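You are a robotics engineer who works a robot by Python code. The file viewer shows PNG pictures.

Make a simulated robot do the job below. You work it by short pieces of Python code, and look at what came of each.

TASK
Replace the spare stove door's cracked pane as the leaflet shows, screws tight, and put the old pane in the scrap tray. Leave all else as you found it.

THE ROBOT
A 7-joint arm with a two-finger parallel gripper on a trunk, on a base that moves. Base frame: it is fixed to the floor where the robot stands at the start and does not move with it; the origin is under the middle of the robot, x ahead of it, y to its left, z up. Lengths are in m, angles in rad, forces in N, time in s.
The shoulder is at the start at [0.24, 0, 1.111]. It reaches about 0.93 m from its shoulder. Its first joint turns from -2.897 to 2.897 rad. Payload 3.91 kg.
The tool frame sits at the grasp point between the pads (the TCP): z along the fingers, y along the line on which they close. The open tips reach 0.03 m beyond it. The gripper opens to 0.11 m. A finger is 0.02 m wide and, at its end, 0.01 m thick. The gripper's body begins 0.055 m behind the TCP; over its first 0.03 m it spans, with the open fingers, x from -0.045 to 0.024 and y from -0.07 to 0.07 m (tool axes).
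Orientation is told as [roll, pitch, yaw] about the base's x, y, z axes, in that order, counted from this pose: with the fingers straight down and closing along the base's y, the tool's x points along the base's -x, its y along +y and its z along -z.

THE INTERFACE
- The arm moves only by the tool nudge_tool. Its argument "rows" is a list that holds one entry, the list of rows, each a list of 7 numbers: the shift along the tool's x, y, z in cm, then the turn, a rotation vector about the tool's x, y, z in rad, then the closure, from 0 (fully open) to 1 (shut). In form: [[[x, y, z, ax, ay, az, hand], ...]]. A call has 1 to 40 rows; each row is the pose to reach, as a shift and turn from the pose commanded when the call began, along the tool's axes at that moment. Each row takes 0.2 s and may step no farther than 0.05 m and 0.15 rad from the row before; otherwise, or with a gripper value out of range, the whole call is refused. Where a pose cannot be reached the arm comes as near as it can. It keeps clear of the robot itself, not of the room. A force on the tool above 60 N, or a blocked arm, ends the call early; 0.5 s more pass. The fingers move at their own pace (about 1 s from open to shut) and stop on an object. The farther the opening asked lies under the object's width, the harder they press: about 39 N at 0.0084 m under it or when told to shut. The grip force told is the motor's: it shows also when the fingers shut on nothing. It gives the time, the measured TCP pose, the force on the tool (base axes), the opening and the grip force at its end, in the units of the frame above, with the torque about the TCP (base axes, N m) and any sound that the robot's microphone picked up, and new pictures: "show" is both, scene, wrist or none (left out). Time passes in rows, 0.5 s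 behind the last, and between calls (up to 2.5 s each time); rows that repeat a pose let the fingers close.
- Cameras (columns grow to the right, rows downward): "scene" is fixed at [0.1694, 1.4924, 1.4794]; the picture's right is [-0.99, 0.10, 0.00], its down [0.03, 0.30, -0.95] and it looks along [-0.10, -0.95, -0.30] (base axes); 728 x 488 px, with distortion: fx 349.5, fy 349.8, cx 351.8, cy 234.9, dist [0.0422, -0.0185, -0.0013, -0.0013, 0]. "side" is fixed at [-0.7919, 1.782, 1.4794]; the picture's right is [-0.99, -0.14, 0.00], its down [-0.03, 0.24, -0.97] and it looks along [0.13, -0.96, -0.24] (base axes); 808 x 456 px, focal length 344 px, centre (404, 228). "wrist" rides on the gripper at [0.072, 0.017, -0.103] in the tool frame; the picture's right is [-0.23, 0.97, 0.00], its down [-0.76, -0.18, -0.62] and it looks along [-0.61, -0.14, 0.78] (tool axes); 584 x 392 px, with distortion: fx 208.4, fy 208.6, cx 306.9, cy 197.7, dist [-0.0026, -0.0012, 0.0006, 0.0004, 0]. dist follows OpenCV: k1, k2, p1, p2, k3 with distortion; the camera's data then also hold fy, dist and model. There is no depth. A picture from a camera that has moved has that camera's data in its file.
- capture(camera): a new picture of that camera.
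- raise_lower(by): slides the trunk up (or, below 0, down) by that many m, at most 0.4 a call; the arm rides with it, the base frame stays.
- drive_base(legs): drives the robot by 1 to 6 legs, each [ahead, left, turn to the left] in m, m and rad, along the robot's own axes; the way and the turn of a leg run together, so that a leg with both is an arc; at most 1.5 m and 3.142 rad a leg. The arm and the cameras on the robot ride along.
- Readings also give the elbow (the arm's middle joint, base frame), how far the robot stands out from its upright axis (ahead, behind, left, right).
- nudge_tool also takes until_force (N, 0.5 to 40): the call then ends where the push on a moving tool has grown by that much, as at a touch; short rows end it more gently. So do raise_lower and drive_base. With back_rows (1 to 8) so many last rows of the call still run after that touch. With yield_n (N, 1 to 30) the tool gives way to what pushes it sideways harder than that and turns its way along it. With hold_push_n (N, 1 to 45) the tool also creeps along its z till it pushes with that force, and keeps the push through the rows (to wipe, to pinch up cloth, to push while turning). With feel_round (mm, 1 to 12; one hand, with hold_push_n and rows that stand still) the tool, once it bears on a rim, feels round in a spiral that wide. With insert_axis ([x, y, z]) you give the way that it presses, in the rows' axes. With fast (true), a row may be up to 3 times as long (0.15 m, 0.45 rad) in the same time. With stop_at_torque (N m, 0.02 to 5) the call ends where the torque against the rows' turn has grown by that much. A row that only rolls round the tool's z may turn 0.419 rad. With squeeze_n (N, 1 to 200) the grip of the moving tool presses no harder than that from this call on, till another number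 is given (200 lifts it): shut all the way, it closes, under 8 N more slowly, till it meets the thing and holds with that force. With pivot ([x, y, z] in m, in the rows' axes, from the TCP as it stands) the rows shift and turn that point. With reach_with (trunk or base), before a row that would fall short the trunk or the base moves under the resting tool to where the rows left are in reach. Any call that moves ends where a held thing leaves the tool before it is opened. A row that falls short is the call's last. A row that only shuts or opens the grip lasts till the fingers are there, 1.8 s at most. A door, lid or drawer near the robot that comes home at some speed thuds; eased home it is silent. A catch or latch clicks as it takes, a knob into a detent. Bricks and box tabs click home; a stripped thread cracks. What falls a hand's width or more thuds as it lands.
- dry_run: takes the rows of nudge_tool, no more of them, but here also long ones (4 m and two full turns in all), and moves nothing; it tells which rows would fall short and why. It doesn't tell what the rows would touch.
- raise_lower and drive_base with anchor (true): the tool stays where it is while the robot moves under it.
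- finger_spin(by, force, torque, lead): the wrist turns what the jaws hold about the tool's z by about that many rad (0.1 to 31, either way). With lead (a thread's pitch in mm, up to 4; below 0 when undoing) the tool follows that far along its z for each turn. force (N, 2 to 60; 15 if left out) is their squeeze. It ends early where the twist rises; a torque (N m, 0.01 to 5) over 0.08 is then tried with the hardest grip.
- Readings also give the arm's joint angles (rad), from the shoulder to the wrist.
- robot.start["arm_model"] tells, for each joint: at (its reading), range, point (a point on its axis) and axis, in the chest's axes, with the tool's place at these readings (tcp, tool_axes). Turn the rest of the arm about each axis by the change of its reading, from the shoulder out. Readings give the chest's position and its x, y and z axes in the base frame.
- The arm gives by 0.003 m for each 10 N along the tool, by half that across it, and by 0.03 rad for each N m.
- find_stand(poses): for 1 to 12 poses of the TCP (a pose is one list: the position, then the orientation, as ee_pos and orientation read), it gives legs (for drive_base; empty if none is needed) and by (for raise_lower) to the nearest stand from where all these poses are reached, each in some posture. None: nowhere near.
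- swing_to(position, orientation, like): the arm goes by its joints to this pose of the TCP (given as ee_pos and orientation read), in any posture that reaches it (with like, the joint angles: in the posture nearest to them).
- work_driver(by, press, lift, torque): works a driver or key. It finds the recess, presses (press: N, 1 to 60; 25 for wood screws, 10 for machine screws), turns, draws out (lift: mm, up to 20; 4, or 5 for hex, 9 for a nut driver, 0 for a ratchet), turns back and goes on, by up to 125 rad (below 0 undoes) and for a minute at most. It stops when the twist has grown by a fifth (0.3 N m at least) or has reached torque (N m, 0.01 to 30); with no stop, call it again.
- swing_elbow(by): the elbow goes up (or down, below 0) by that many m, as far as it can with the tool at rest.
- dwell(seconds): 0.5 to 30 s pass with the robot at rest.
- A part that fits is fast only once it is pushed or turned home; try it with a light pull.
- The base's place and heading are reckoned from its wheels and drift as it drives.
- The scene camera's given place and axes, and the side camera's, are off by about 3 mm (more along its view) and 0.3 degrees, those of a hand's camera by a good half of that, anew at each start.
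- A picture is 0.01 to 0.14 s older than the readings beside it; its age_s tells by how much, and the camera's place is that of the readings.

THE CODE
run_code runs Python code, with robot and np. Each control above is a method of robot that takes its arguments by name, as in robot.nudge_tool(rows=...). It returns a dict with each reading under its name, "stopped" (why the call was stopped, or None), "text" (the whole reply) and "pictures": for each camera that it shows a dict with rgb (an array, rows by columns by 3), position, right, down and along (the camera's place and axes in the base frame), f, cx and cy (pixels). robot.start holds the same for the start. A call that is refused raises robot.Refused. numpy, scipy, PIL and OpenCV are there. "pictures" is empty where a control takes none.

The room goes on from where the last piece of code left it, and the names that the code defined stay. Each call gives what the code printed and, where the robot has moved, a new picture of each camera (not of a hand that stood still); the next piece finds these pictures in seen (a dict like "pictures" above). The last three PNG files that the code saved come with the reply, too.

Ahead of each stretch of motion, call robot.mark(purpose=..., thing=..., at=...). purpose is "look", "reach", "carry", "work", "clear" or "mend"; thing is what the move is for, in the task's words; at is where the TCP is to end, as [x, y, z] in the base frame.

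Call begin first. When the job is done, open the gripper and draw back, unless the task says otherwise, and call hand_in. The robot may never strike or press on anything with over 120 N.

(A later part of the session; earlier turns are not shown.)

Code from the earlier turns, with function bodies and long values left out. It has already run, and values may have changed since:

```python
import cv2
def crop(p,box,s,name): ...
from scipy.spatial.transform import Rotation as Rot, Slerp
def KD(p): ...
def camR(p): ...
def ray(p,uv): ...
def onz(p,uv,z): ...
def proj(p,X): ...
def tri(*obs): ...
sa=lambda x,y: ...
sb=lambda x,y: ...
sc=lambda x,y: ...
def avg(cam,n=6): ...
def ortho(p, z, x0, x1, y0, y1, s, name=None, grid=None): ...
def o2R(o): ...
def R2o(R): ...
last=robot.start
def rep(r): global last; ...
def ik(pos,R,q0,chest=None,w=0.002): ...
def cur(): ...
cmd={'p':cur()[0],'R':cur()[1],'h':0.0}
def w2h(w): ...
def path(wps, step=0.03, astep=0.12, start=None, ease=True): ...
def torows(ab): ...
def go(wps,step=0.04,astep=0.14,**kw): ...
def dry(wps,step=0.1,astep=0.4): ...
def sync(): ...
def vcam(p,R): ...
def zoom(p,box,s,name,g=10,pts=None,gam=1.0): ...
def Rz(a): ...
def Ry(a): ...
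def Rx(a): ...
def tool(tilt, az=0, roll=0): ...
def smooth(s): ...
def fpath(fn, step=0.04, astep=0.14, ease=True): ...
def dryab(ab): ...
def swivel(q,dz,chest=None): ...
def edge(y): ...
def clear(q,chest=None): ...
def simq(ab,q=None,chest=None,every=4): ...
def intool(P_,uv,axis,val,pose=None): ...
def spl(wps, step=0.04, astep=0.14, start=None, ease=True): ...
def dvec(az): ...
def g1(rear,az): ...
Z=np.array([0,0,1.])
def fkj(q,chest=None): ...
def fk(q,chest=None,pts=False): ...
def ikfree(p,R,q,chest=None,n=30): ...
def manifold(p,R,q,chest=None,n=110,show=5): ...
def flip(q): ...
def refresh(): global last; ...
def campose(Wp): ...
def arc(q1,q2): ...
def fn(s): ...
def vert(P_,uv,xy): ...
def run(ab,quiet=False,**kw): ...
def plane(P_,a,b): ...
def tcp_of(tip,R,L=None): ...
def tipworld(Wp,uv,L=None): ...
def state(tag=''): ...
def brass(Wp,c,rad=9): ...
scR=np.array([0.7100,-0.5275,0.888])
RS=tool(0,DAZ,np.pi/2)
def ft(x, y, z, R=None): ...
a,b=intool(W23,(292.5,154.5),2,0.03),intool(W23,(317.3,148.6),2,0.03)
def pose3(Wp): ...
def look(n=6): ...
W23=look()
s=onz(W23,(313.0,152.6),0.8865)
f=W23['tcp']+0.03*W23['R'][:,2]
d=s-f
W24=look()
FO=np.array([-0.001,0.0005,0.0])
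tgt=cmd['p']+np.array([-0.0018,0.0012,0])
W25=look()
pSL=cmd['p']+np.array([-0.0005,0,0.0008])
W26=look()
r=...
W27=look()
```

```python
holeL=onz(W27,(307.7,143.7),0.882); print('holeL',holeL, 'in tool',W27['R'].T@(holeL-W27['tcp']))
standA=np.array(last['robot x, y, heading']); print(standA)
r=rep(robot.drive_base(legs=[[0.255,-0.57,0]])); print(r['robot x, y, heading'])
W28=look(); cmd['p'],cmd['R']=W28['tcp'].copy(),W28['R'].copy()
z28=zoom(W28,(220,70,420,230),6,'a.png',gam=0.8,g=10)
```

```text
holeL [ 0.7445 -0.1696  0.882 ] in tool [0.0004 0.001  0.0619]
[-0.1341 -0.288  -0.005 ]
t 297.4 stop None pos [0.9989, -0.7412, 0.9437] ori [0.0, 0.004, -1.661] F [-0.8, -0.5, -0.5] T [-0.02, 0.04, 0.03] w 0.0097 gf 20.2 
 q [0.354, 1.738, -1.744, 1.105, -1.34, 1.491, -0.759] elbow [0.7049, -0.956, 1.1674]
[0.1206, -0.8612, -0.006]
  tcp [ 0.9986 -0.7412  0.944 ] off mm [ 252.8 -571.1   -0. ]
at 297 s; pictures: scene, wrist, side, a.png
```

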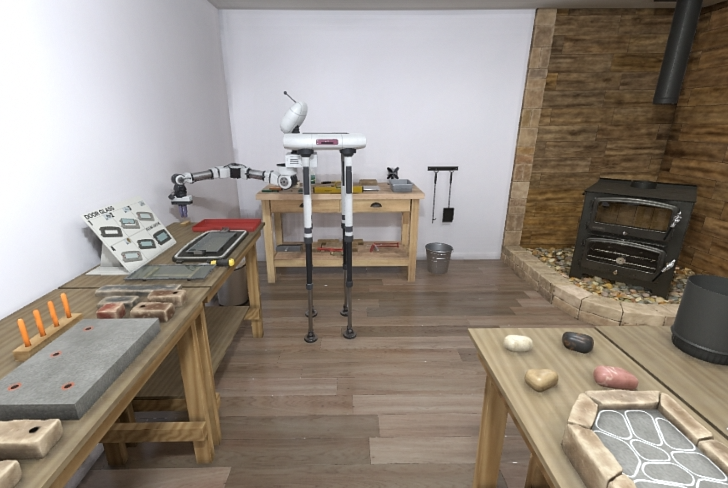

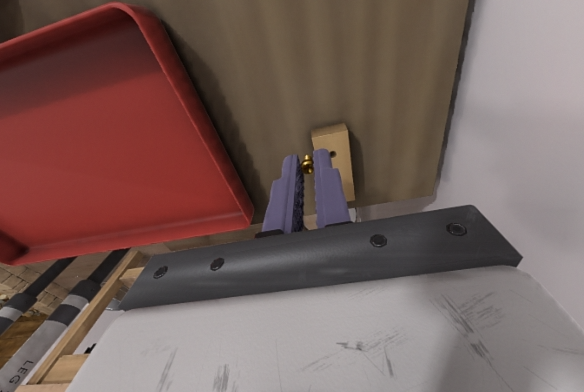

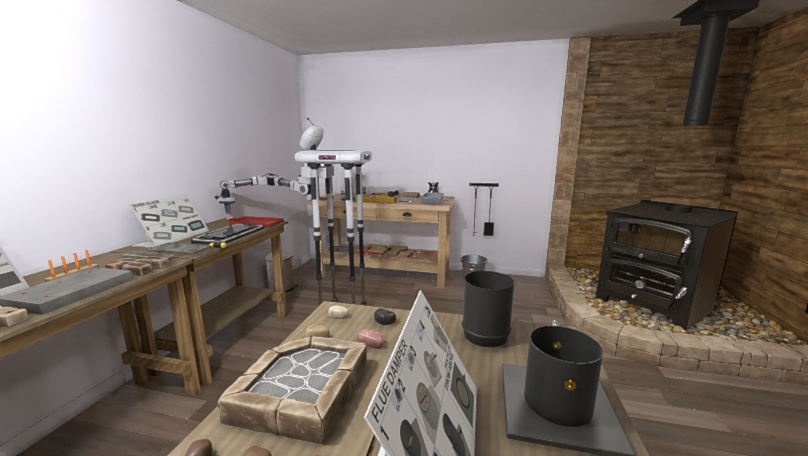

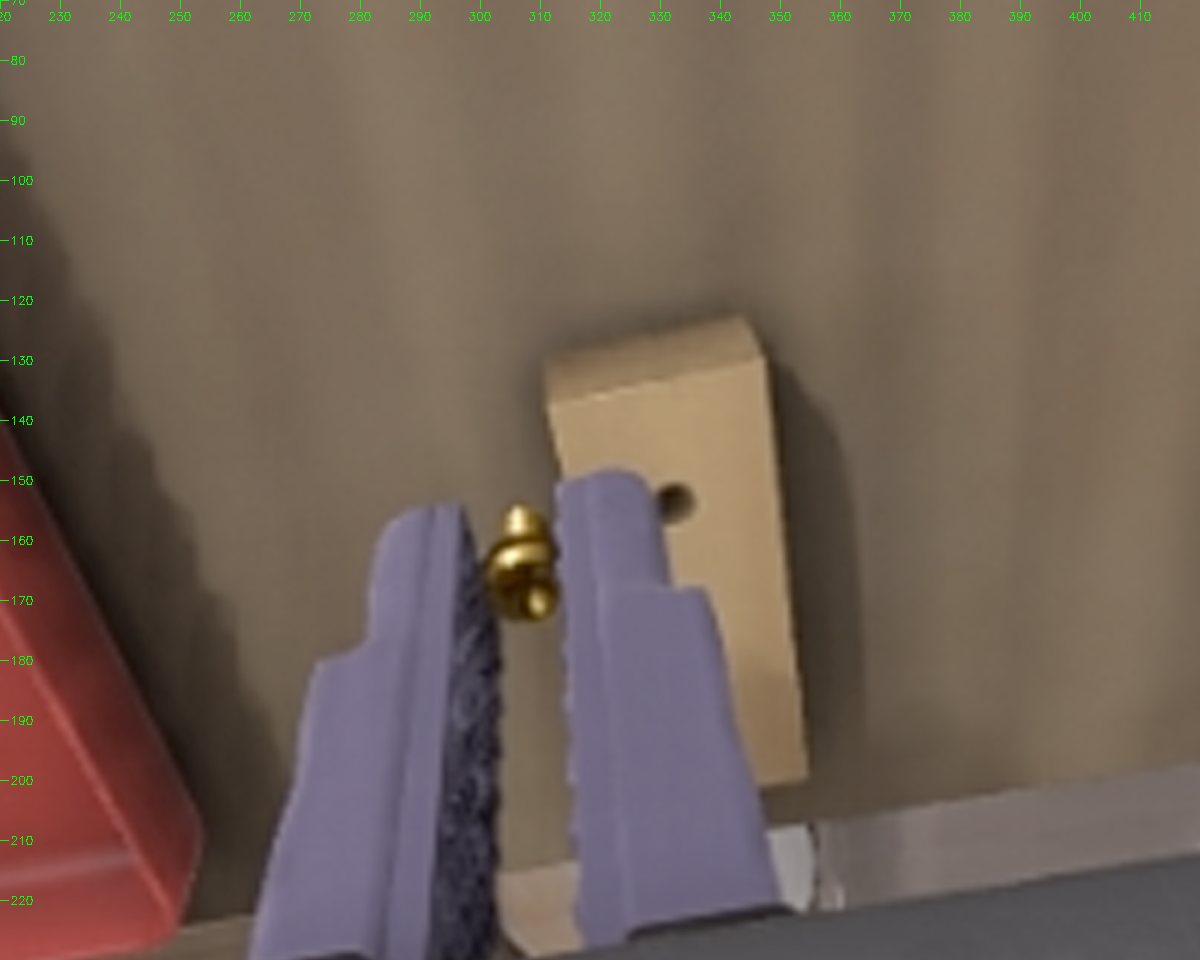

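```python
print('head',intool(W27,(306.8,166.3),2,0.0245),'end',[intool(W27,(306.8,154.0),2,z) for z in (0.036,0.038,0.04)])
for zb in (0.850,0.852):
    b=onz(W28,z28(744,316),zb); print(b,vert(W28,z28(767,357),b[:2])); b=onz(W28,z28(547,362),zb); print(b,vert(W28,z28(548,405),b[:2]))
ZB=0.867
h1=onz(W28,z28(674,503),ZB); print('h1',h1,onz(W28,z28(808,776),ZB))
SO=np.array([0.0003,0.0004,0.038])
def tipw(Wp,off): return Wp['tcp']+Wp['R']@off
d=h1+0.013*Z-tipw(W28,SO); RSb=cmd['R']
r=run(spl([(cmd['p']+d,RSb,None)],step=0.015))
W29=look(); z29=zoom(W29,(270,110,350,190),12,'a.png',gam=0.8,g=5,pts=[h1,tipw(W29,SO)*[1,1,0]+ZB*Z])
```

```text
head [0.0005 0.0003 0.0245] end [array([0.004 , 0.0011, 0.036 ]), array([0.003 , 0.0009, 0.038 ]), array([0.002 , 0.0007, 0.04  ])]
[ 1.0342 -0.745   0.85  ] [ 1.0349 -0.7448  0.8687]
[ 1.0027 -0.7423  0.85  ] [ 1.0026 -0.7422  0.8675]
[ 1.034  -0.7442  0.852 ] [ 1.0348 -0.7441  0.8705]
[ 1.0029 -0.7416  0.852 ] [ 1.0028 -0.7415  0.8693]
h1 [ 1.0165 -0.764   0.867 ] [ 1.0267 -0.8254  0.867 ]
t 298.5 stop None pos [1.0177, -0.7634, 0.9197] ori [-0.002, 0.004, -1.661] F [0.1, 0.0, -0.3] T [-0.04, -0.03, 0.01] w 0.0097 gf 20.0 
 q [0.351, 1.693, -1.765, 1.023, -1.36, 1.47, -0.836] elbow [0.7086, -0.9522, 1.1513]
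  | joints allow a turn about the tool's z of: [3.84, -2.094]
  cmd [ 1.0161 -0.7643  0.918 ] err mm [1.6 0.9 1.7] rot [ 0.001  0.001 -0.001]
  tcp [ 1.0164 -0.7637  0.9187] off mm [0.3 0.7 0.7]
at 298 s; pictures: scene, wrist, side, a.png
```

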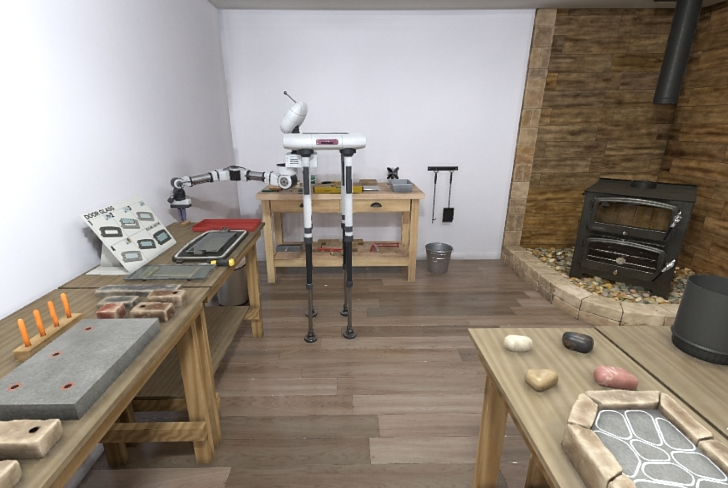

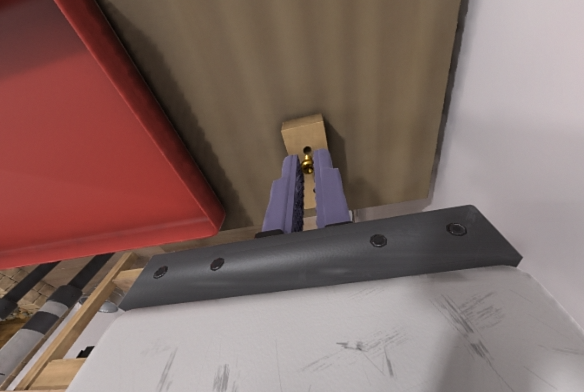

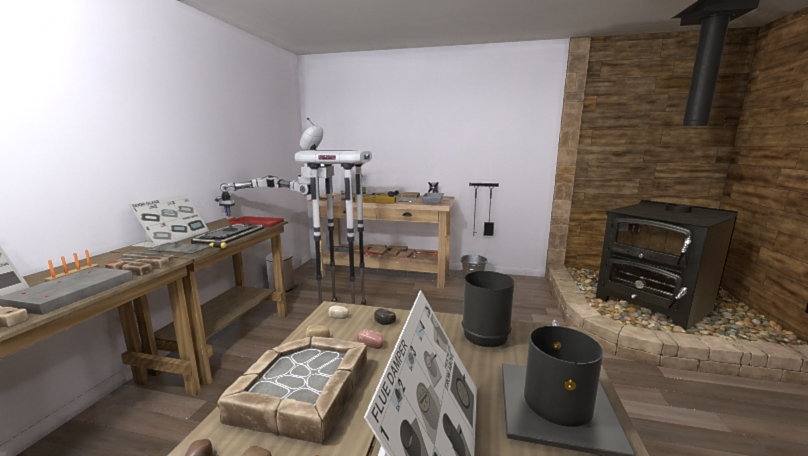

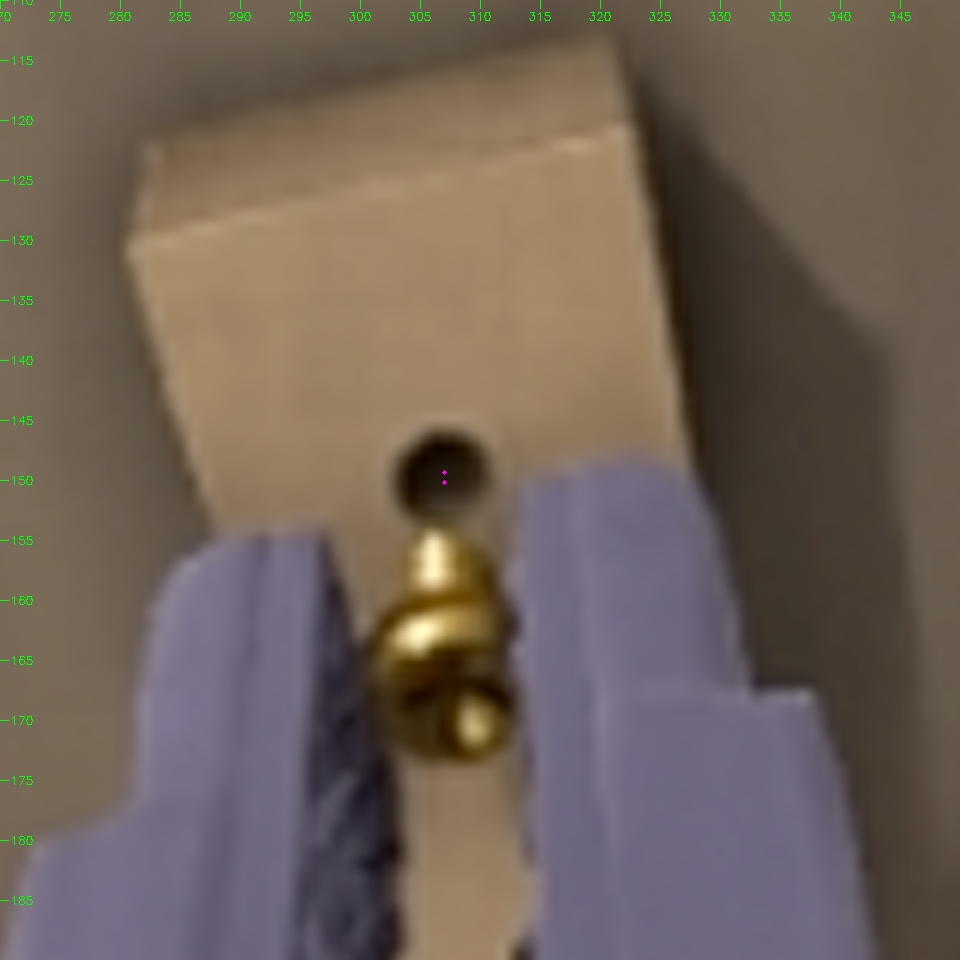

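```python
ZB=0.8685
h1=onz(W29,(306.9,149.7),ZB); t=tipw(W29,SO); d=h1-t; print(h1,t,d)
p1=cmd['p']+d
r=run(path([(p1+0.004*Z,RSb,None,0.004),(p1-0.009*Z,RSb,None,0.0012)]),until_force=2)
W30=look(); z30=zoom(W30,(270,110,350,190),12,'a.png',gam=0.8,g=5); print(tipw(W30,SO))
```

```text
[ 1.0168 -0.7629  0.8685] [ 1.0168 -0.7633  0.8807] [ 0.      0.0004 -0.0122]
t 301.7 stop stopped in row 14: the force on the tool changed by as much as was asked; the commanded pose now lies on the row's line, as far along as the tool got pos [1.016, -0.7646, 0.9006] ori [0.0, 0.004, -1.661] F [0.3, 0.5, 1.0] T [0.03, 0.0, 0.02] w 0.0097 gf 20.1 
 q [0.349, 1.669, -1.778, 1.023, -1.375, 1.445, -0.833] elbow [0.7092, -0.9533, 1.1431]
  | joints allow a turn about the tool's z of: [3.84, -2.094]
  | stopped in row 14: the force on the tool changed by as much as was asked; the commanded pose now lies on the row's line, as far along as the tool got
  cmd [ 1.0162 -0.7639  0.9006] err mm [-0.2 -0.7  0. ] rot [ 0.001 -0.001 -0.001]
  tcp [ 1.0157 -0.7639  0.9002] off mm [-0.4  0.1 -0.3]
[ 1.0162 -0.7635  0.8622]
at 302 s; pictures: scene, wrist, side, a.png
```

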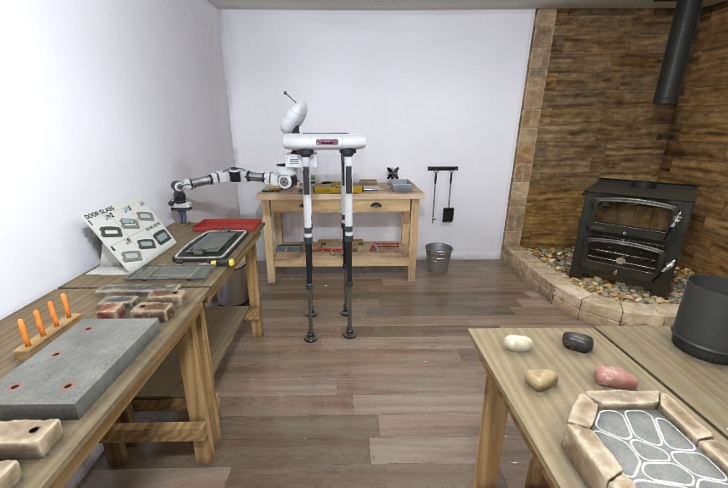

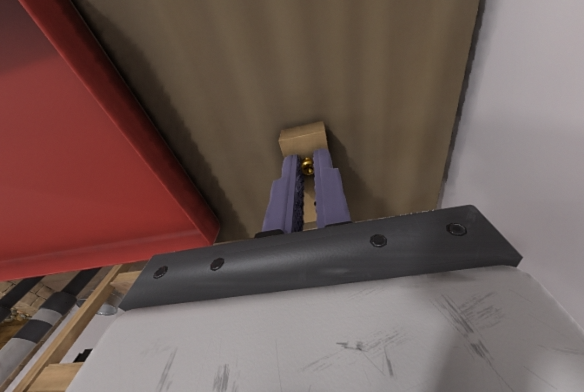

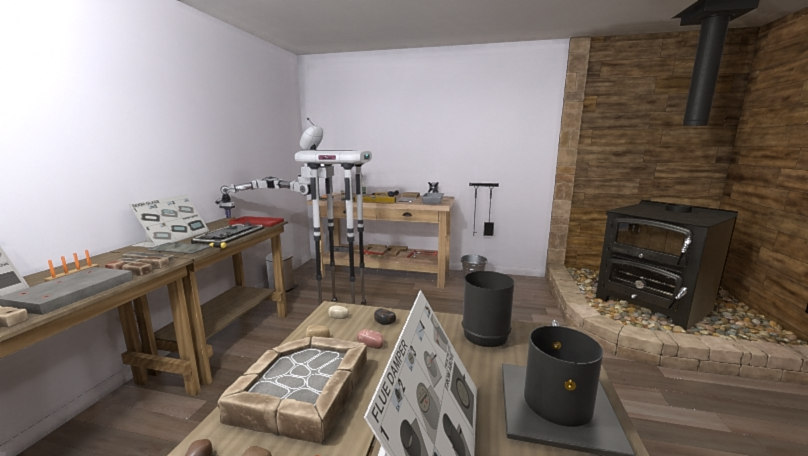

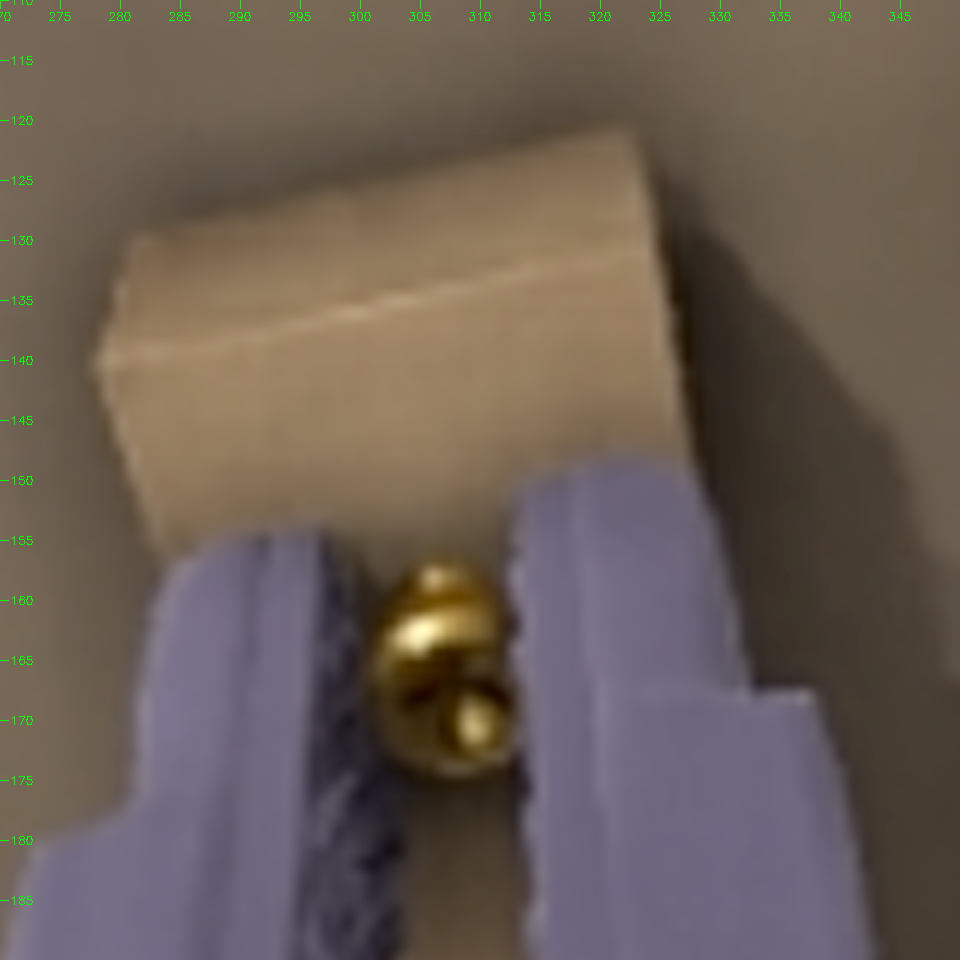

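```python
pB1=cmd['p'].copy(); hs=w2h(0.017)
robot.mark(purpose='clear',thing='left screw',at=(pB1+0.03*Z).tolist())
r=run([(pB1,RSb,hs)]+path([(pB1+0.025*Z,RSb,hs,0.0125)]))
W31=look(); z31=zoom(W31,(270,110,350,200),11,'b.png',gam=0.8,g=5)
```

```text
t 303.1 stop None pos [1.0152, -0.7631, 0.9245] ori [0.0, 0.004, -1.661] F [0.1, -0.4, -0.6] T [-0.01, -0.02, 0.02] w 0.0166 gf 0.1 
 q [0.351, 1.702, -1.759, 1.025, -1.358, 1.477, -0.834] elbow [0.7091, -0.9526, 1.155]
  | joints allow a turn about the tool's z of: [3.84, -2.094]
  cmd [ 1.0162 -0.7639  0.9256] err mm [-1.   0.8 -1.1] rot [ 0.001 -0.001 -0.001]
  tcp [ 1.0153 -0.7631  0.9251] off mm [-0.8  0.8 -0.5]
at 303 s; pictures: scene, wrist, side, b.png
```

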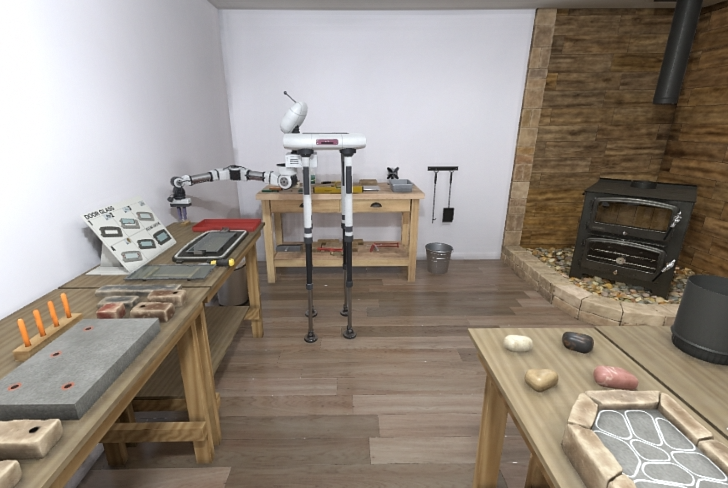

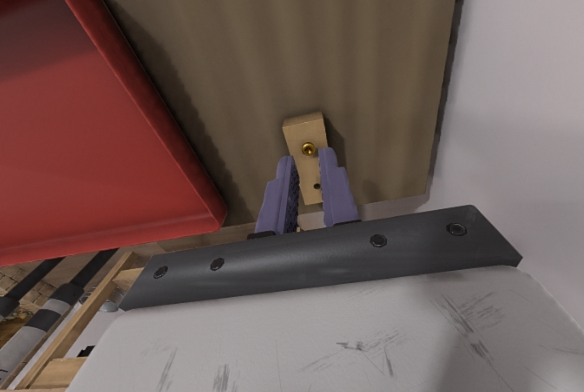

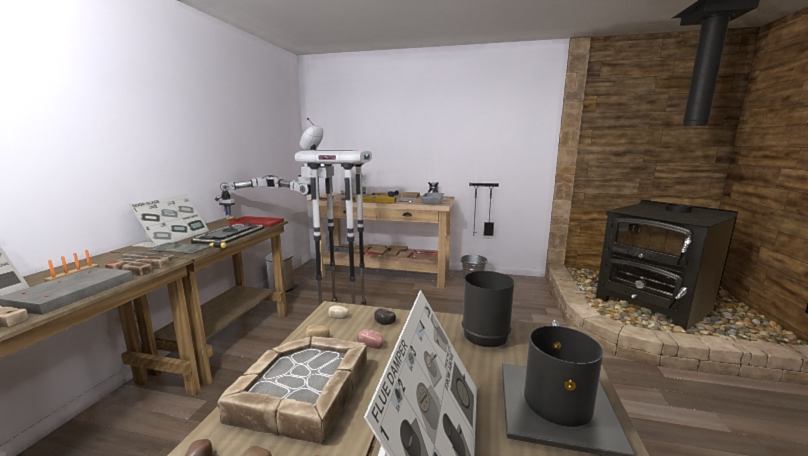

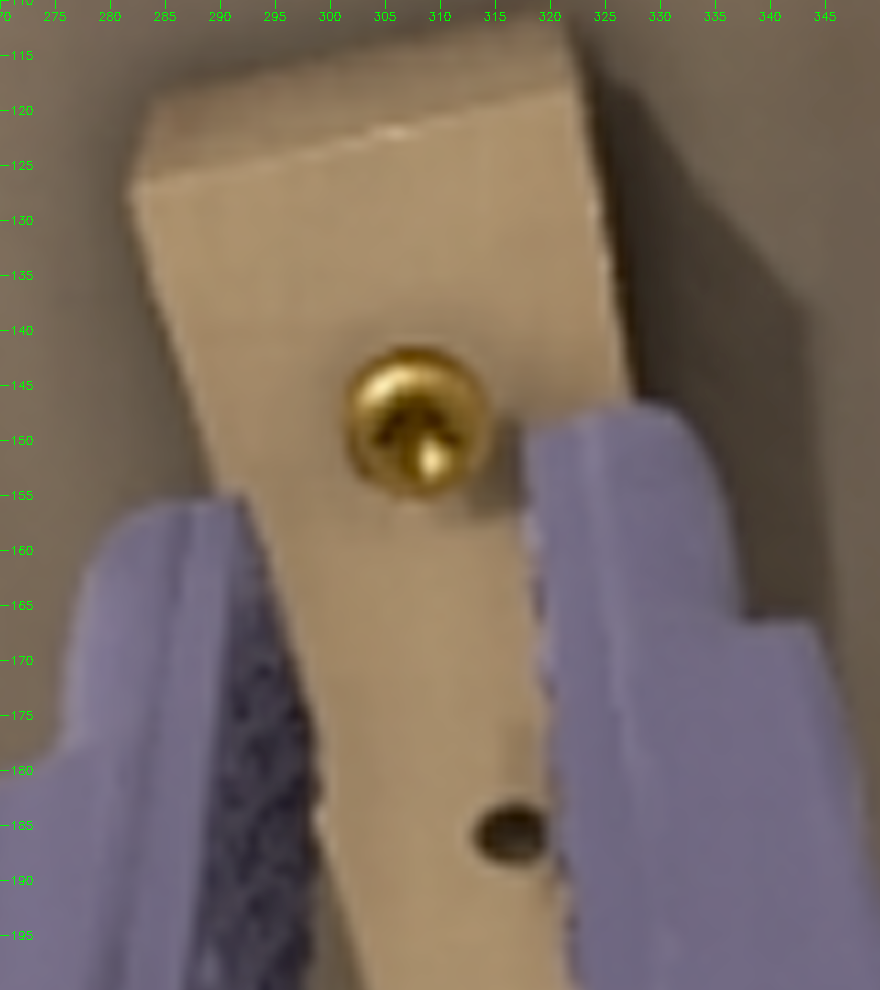

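```python
ZB=0.8695
h2=onz(W31,z31(513,834),ZB); print('h2',h2,'h1',onz(W31,z31(416,424),ZB+0.002))
tg=ft(scR[0],scR[1],0.906)
robot.mark(purpose='reach',thing='right screw',at=ft(scR[0],scR[1],0.883).tolist())
ab=spl([((0.97,-0.73,0.955),RS,None),((0.74,-0.55,0.955),RS,None),(tg,RS,None)]); dryab(ab); simq(ab,every=0)
r=run(ab)
W32=look(); z32=zoom(W32,(250,90,370,200),9,'a.png',gam=0.8,g=10,pts=[scR])
```

```text
h2 [ 1.0123 -0.8019  0.8695] h1 [ 1.0164 -0.7631  0.8715]
11 rows: every row is in reach
10 [ 0.16  1.85 -1.71  1.87 -1.34  1.36  0.18] 0.0 elbow [ 0.708 -0.883  1.209] clr 0.211
min clr 0.204
t 305.8 stop None pos [0.7091, -0.5278, 0.9337] ori [0.001, 0.004, -1.661] F [-0.2, 0.3, 0.8] T [-0.01, -0.01, 0.0] w 0.0166 gf 0.0 
 q [0.161, 1.847, -1.712, 1.88, -1.347, 1.354, 0.19] elbow [0.7085, -0.8825, 1.2078]
  | joints allow a turn about the tool's z of: [2.793, -3.142]
  cmd [ 0.71   -0.5275  0.936 ] err mm [-0.9 -0.3 -2.3] rot [ 0.004 -0.001  0.002]
  tcp [ 0.7084 -0.5278  0.934 ] off mm [-1.6 -0.3 -2. ]
at 306 s; pictures: scene, wrist, side, a.png
```

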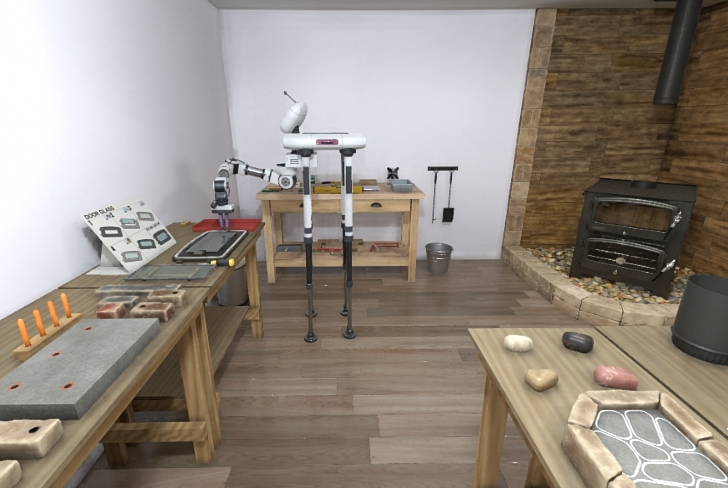

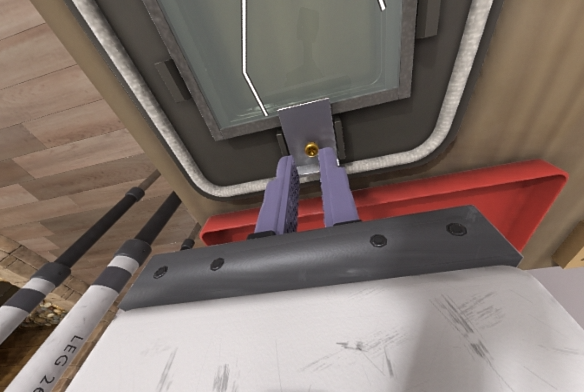

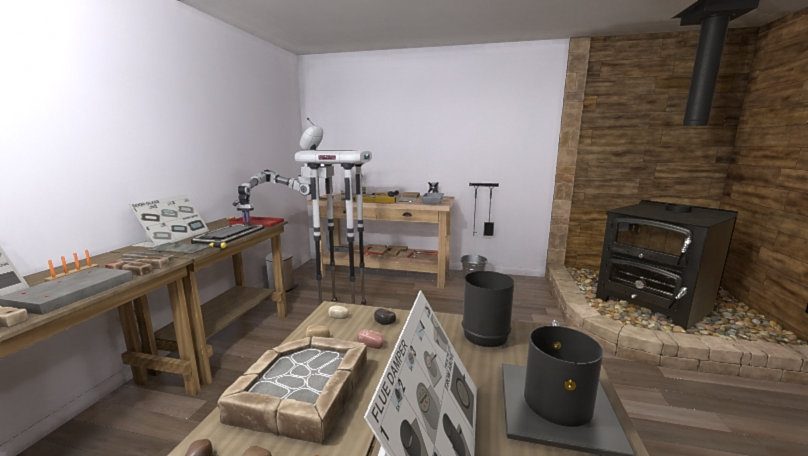

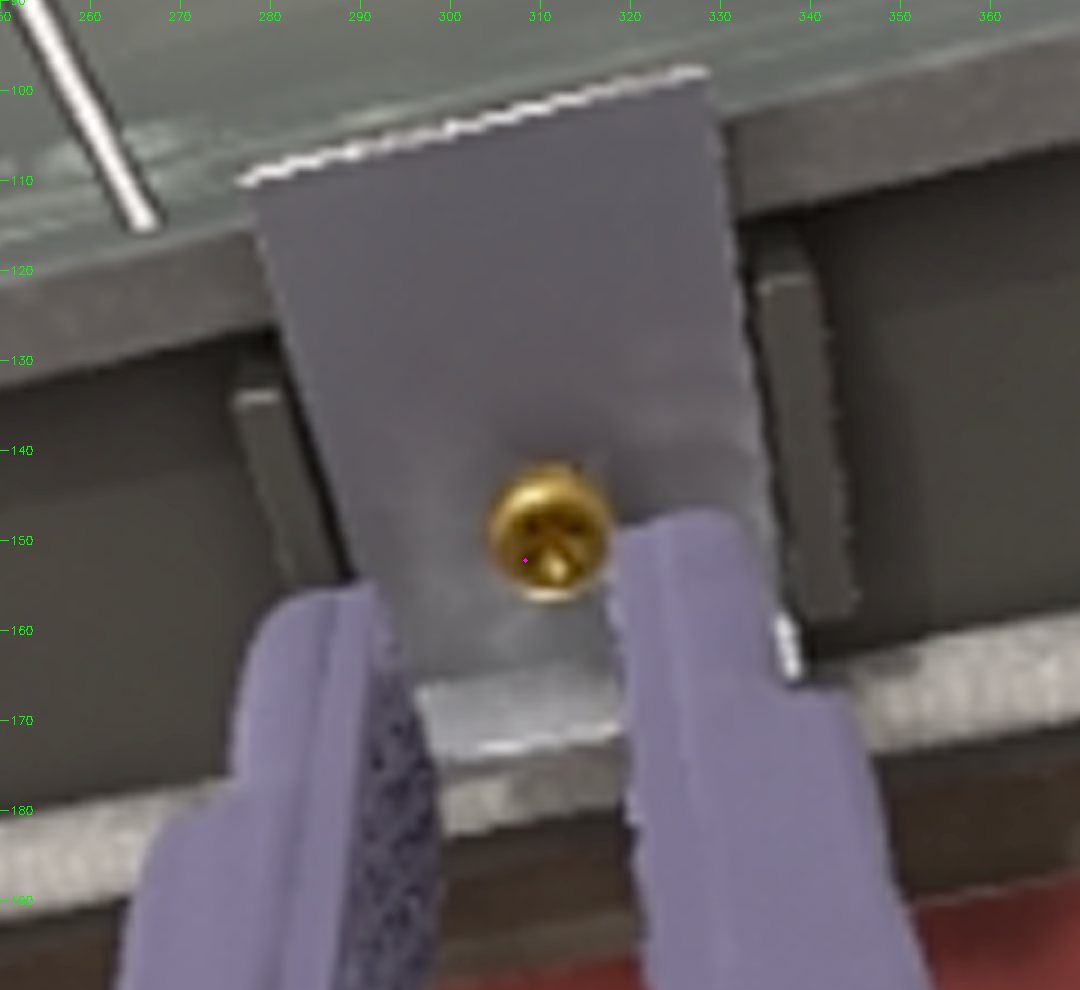

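```python
def brassc(Wp,c,rad=13):
    x0,y0=int(c[0])-rad,int(c[1])-rad; a=cv2.resize(Wp['rgb'][y0:y0+2*rad+1,x0:x0+2*rad+1],None,fx=4,fy=4,interpolation=cv2.INTER_CUBIC).astype(float)
    m=(a[...,0]-a[...,2])/(a[...,0]+10)>0.45; ys,xs=np.nonzero(m); return np.array([(xs.mean()+.5)/4-.5+x0,(ys.mean()+.5)/4-.5+y0])
HO=np.array([0.0,0.0003,0.03])
s=onz(W32,z32(551,534),0.8875); d=s-tipw(W32,HO); print(s,d,brassc(W32,(311,149)))
t=cmd['p']+d; 
r=run(path([(t+0.006*Z,RS,None,0.006),(t-0.004*Z,RS,None,0.0025)]),until_force=2)
W33=look(); b=brassc(W33,(307,166)); print(b); z33=zoom(W33,(270,120,350,200),10,'a.png',gam=0.8,g=10)
```

```text
[ 0.7128 -0.5261  0.8875] [ 0.004   0.0016 -0.0165] [311.1346 148.7425]
t 307.4 stop None pos [0.7151, -0.5256, 0.9139] ori [0.0, 0.004, -1.661] F [0.1, -0.1, -0.2] T [0.01, 0.02, -0.02] w 0.0166 gf 0.0 
 q [0.148, 1.819, -1.747, 1.861, -1.377, 1.333, 0.183] elbow [0.7106, -0.8799, 1.1959]
  | joints allow a turn about the tool's z of: [2.967, -3.142]
  cmd [ 0.714  -0.5259  0.9155] err mm [ 1.1  0.3 -1.6] rot [ 0.004 -0.     0.002]
  tcp [ 0.7145 -0.5256  0.9143] off mm [ 0.5  0.3 -1.2]
[305.1879 165.1931]
at 307 s; pictures: scene, wrist, side, a.png
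```

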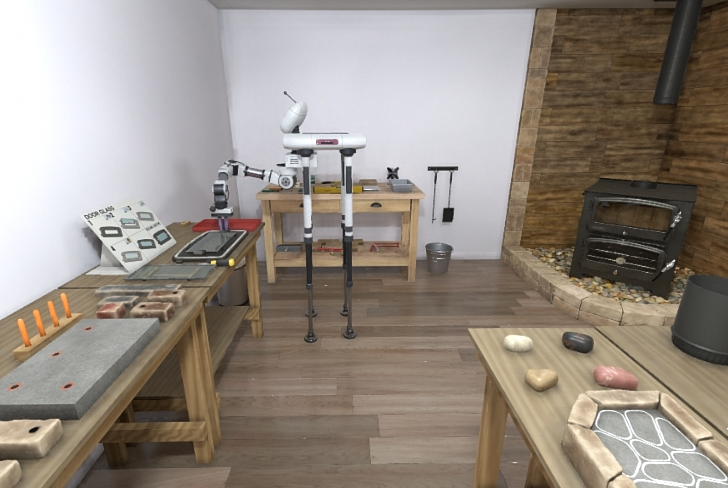

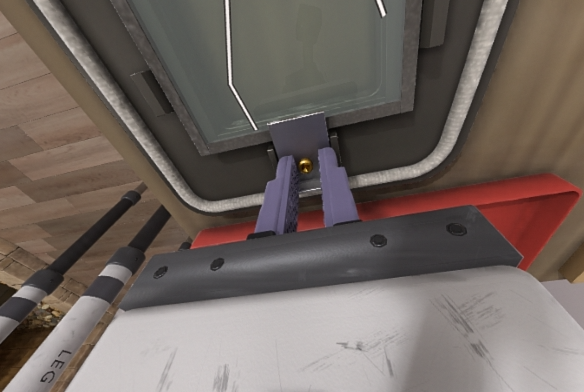

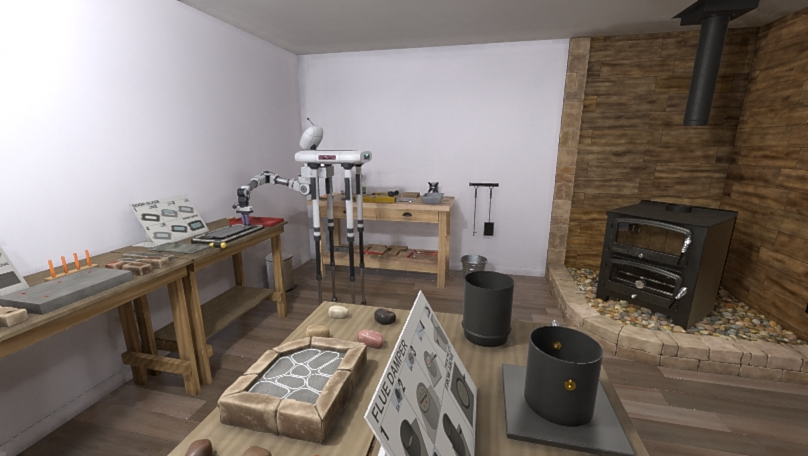

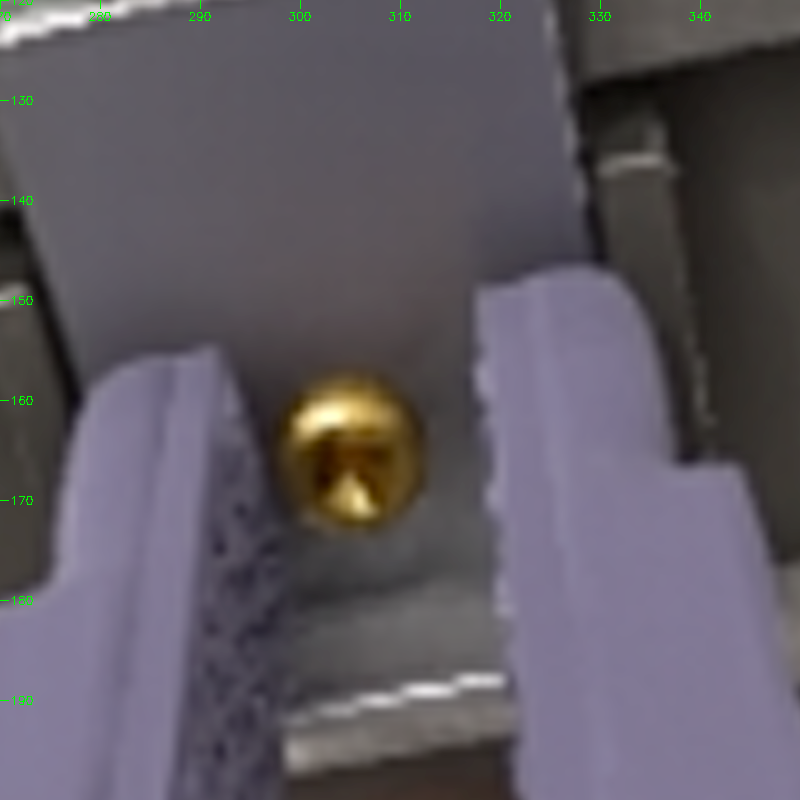

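```python
pSR=cmd['p']+np.array([-0.0011,0,-0.0005])
r=run([(pSR,RS,hs),(pSR,RS,1.0)])
W34=look()
robot.mark(purpose='carry',thing='right screw',at=[h2[0],h2[1],0.902])
assert 0.008<r['grip_width']<0.011
r=run(path([(pSR+0.010*Z,RS,None,0.0025),(pSR+0.028*Z,RS,None,0.006)]),until_force=5)
W35=look(); z35=zoom(W35,(260,90,360,190),9,'b.png',gam=0.8,g=10)
assert not r['stopped'] and 0.008<r['grip_width']<0.011
tg=h2+(0.038+0.013)*Z
r=run(spl([((0.78,-0.59,0.955),RSb,None),((0.98,-0.79,0.95),RSb,None),(tg,RSb,None)]))
W36=look(); z36=zoom(W36,(270,100,350,190),11,'a.png',gam=0.8,g=5,pts=[tipw(W36,SO)*[1,1,0]+ZB*Z])
```

```text
t 308.5 stop None pos [0.7124, -0.5258, 0.913] ori [0.0, 0.004, -1.661] F [-0.4, 0.0, -0.1] T [0.01, -0.01, 0.01] w 0.0099 gf 17.2 
 q [0.148, 1.819, -1.749, 1.866, -1.379, 1.33, 0.188] elbow [0.7106, -0.8799, 1.1959]
  | joints allow a turn about the tool's z of: [2.967, -3.142]
  cmd [ 0.7129 -0.5259  0.915 ] err mm [-0.5  0.1 -2. ] rot [ 0.004 -0.     0.002]
  tcp [ 0.7124 -0.5259  0.9135] off mm [-0.6  0.  -1.5]
t 310.4 stop None pos [0.7128, -0.5258, 0.9422] ori [0.0, 0.004, -1.661] F [0.5, 0.2, 0.7] T [-0.01, 0.03, 0.02] w 0.0098 gf 17.9 
 q [0.159, 1.854, -1.7, 1.862, -1.332, 1.367, 0.175] elbow [0.7085, -0.8842, 1.2093]
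  | joints allow a turn about the tool's z of: [2.967, -3.142]
  cmd [ 0.7129 -0.5259  0.943 ] err mm [-0.1  0.1 -0.8] rot [ 0.004 -0.     0.002]
  tcp [ 0.7126 -0.5261  0.9424] off mm [-0.3 -0.2 -0.6]
t 313.3 stop None pos [1.0129, -0.8015, 0.9199] ori [-0.004, 0.005, -1.662] F [0.3, -0.3, -1.0] T [-0.02, -0.01, 0.0] w 0.0098 gf 17.1 
 q [0.433, 1.696, -1.756, 1.073, -1.367, 1.47, -0.867] elbow [0.7001, -0.9818, 1.1559]
  | joints allow a turn about the tool's z of: [4.014, -2.094]
  cmd [ 1.0123 -0.8019  0.9205] err mm [ 0.6  0.4 -0.6] rot [ 0.002  0.003 -0.002]
  tcp [ 1.0123 -0.8016  0.9197] off mm [ 0.   0.3 -0.8]
at 313 s; pictures: scene, wrist, side, b.png, a.png
```

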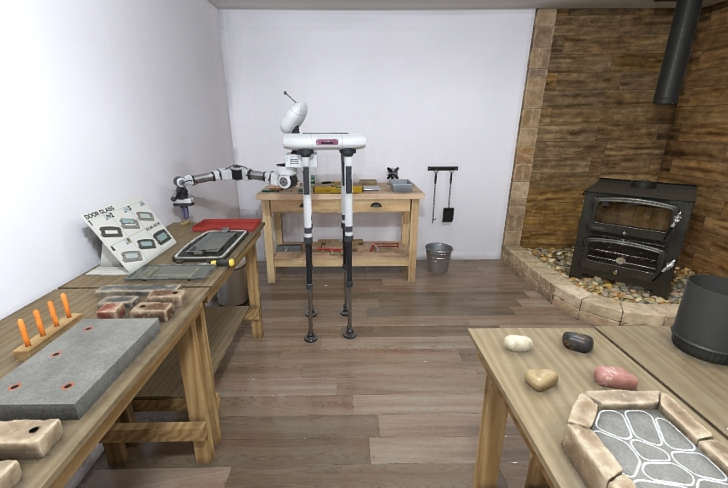

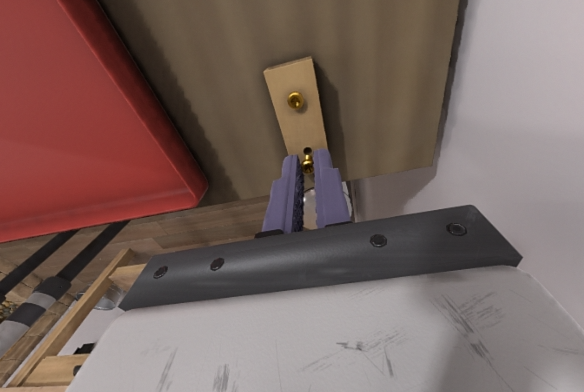

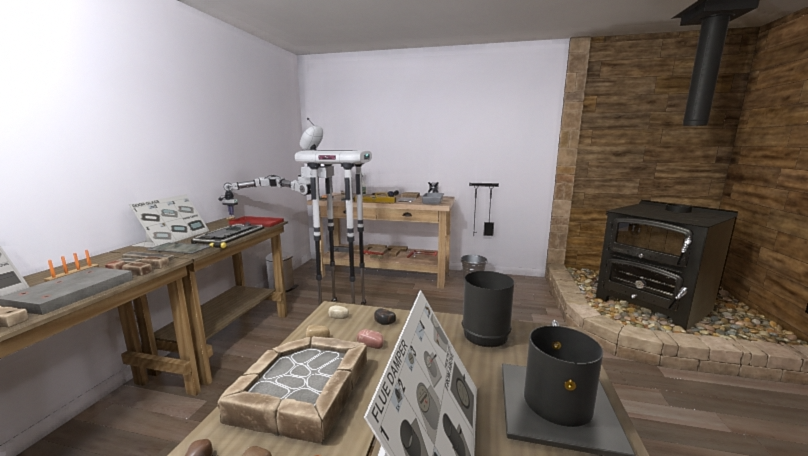

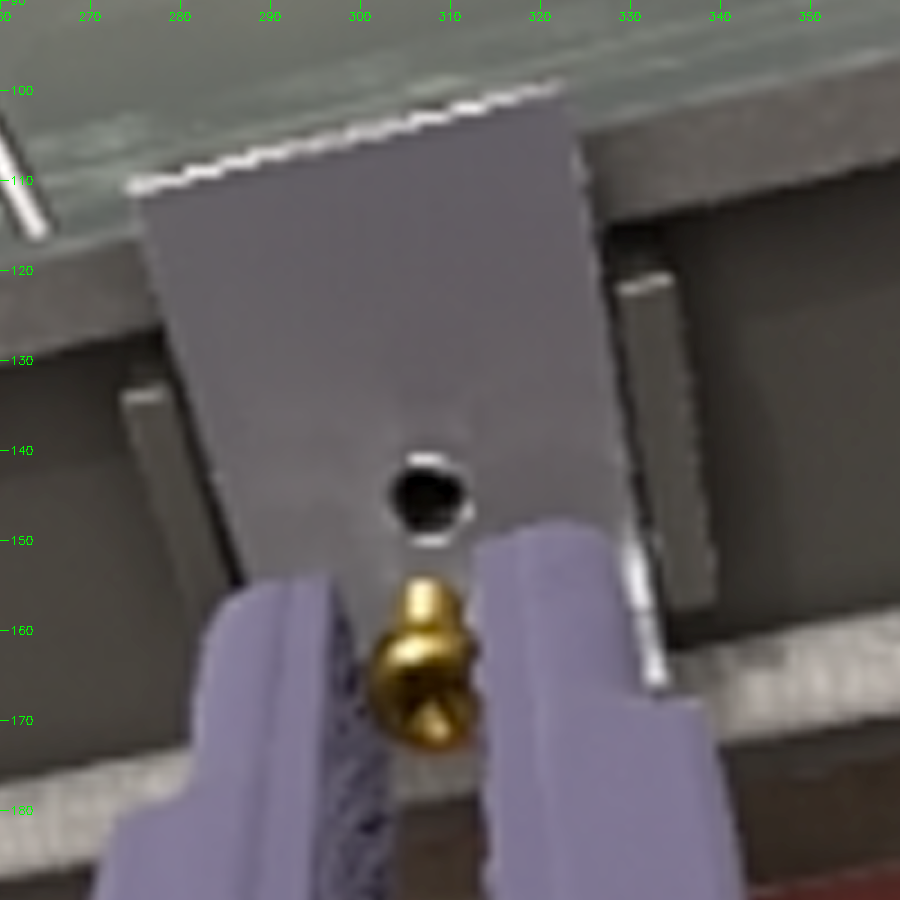

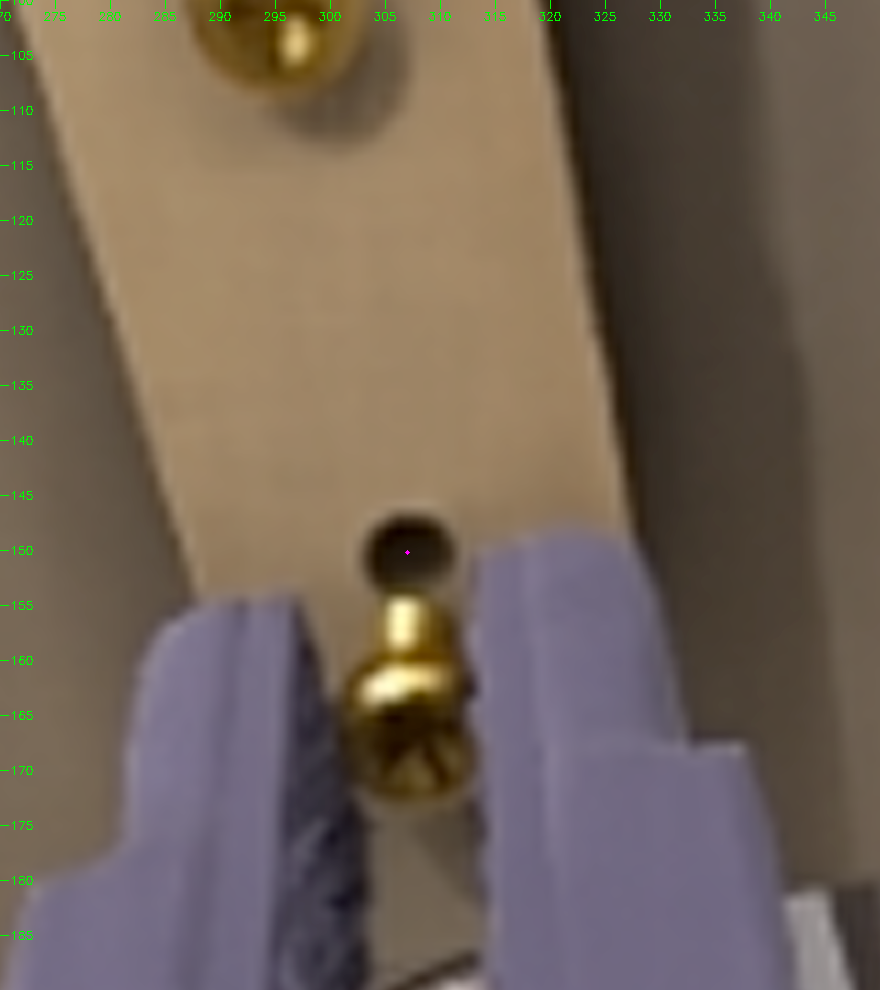

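```python
holeR_B=onz(W35,(307.7,145.2),0.882); print(holeR_B)
h2=onz(W36,(307.1,150.5),ZB); d=h2-tipw(W36,SO); p1=cmd['p']+d
r=run(path([(p1+0.003*Z,RSb,None,0.005),(p1-0.0075*Z,RSb,None,0.0015)]),until_force=2)
W37=look(); zoom(W37,(270,110,350,190),10,'b.png',gam=0.8,g=5); print(tipw(W37,SO))
if tipw(W37,SO)[2]<0.865:
    pB2=cmd['p'].copy()
    robot.mark(purpose='clear',thing='right screw',at=(pB2+0.05*Z).tolist())
    r=run([(pB2,RSb,hs)]+path([(pB2+0.05*Z,RSb,hs,0.017)]))
    W38=look(); z38=zoom(W38,(260,70,360,170),10,'a.png',gam=0.8,g=5)
standB=np.array(last['robot x, y, heading']); print(standB,last['chest position'])
```

```text
[ 0.7135 -0.5263  0.882 ]
t 315.4 stop None pos [1.0128, -0.8021, 0.9002] ori [0.0, 0.004, -1.661] F [-0.4, -0.9, 0.1] T [0.01, 0.02, 0.0] w 0.0098 gf 17.4 
 q [0.431, 1.672, -1.77, 1.075, -1.382, 1.443, -0.862] elbow [0.6993, -0.9815, 1.1426]
  | joints allow a turn about the tool's z of: [4.014, -2.094]
  cmd [ 1.0122 -0.8022  0.9008] err mm [ 0.6  0.1 -0.6] rot [ 0.001 -0.001 -0.001]
  tcp [ 1.0125 -0.8016  0.9005] off mm [ 0.3  0.7 -0.4]
[ 1.013  -0.8012  0.8625]
t 317.1 stop None pos [1.0113, -0.8019, 0.9498] ori [0.0, 0.004, -1.661] F [-0.6, -0.6, -0.8] T [0.04, -0.02, 0.02] w 0.0166 gf 0.0 
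 q [0.436, 1.737, -1.731, 1.073, -1.346, 1.51, -0.866] elbow [0.6951, -0.983, 1.1704]
  | joints allow a turn about the tool's z of: [4.014, -2.094]
  cmd [ 1.0122 -0.8022  0.9508] err mm [-0.9  0.3 -1. ] rot [ 0.001 -0.001 -0.001]
  tcp [ 1.0115 -0.8018  0.9503] off mm [-0.8  0.5 -0.6]
[ 0.1207 -0.8614 -0.006 ] [0.2601, -0.8608, 1.1145]
at 317 s; pictures: scene, wrist, side, b.png, a.png
```

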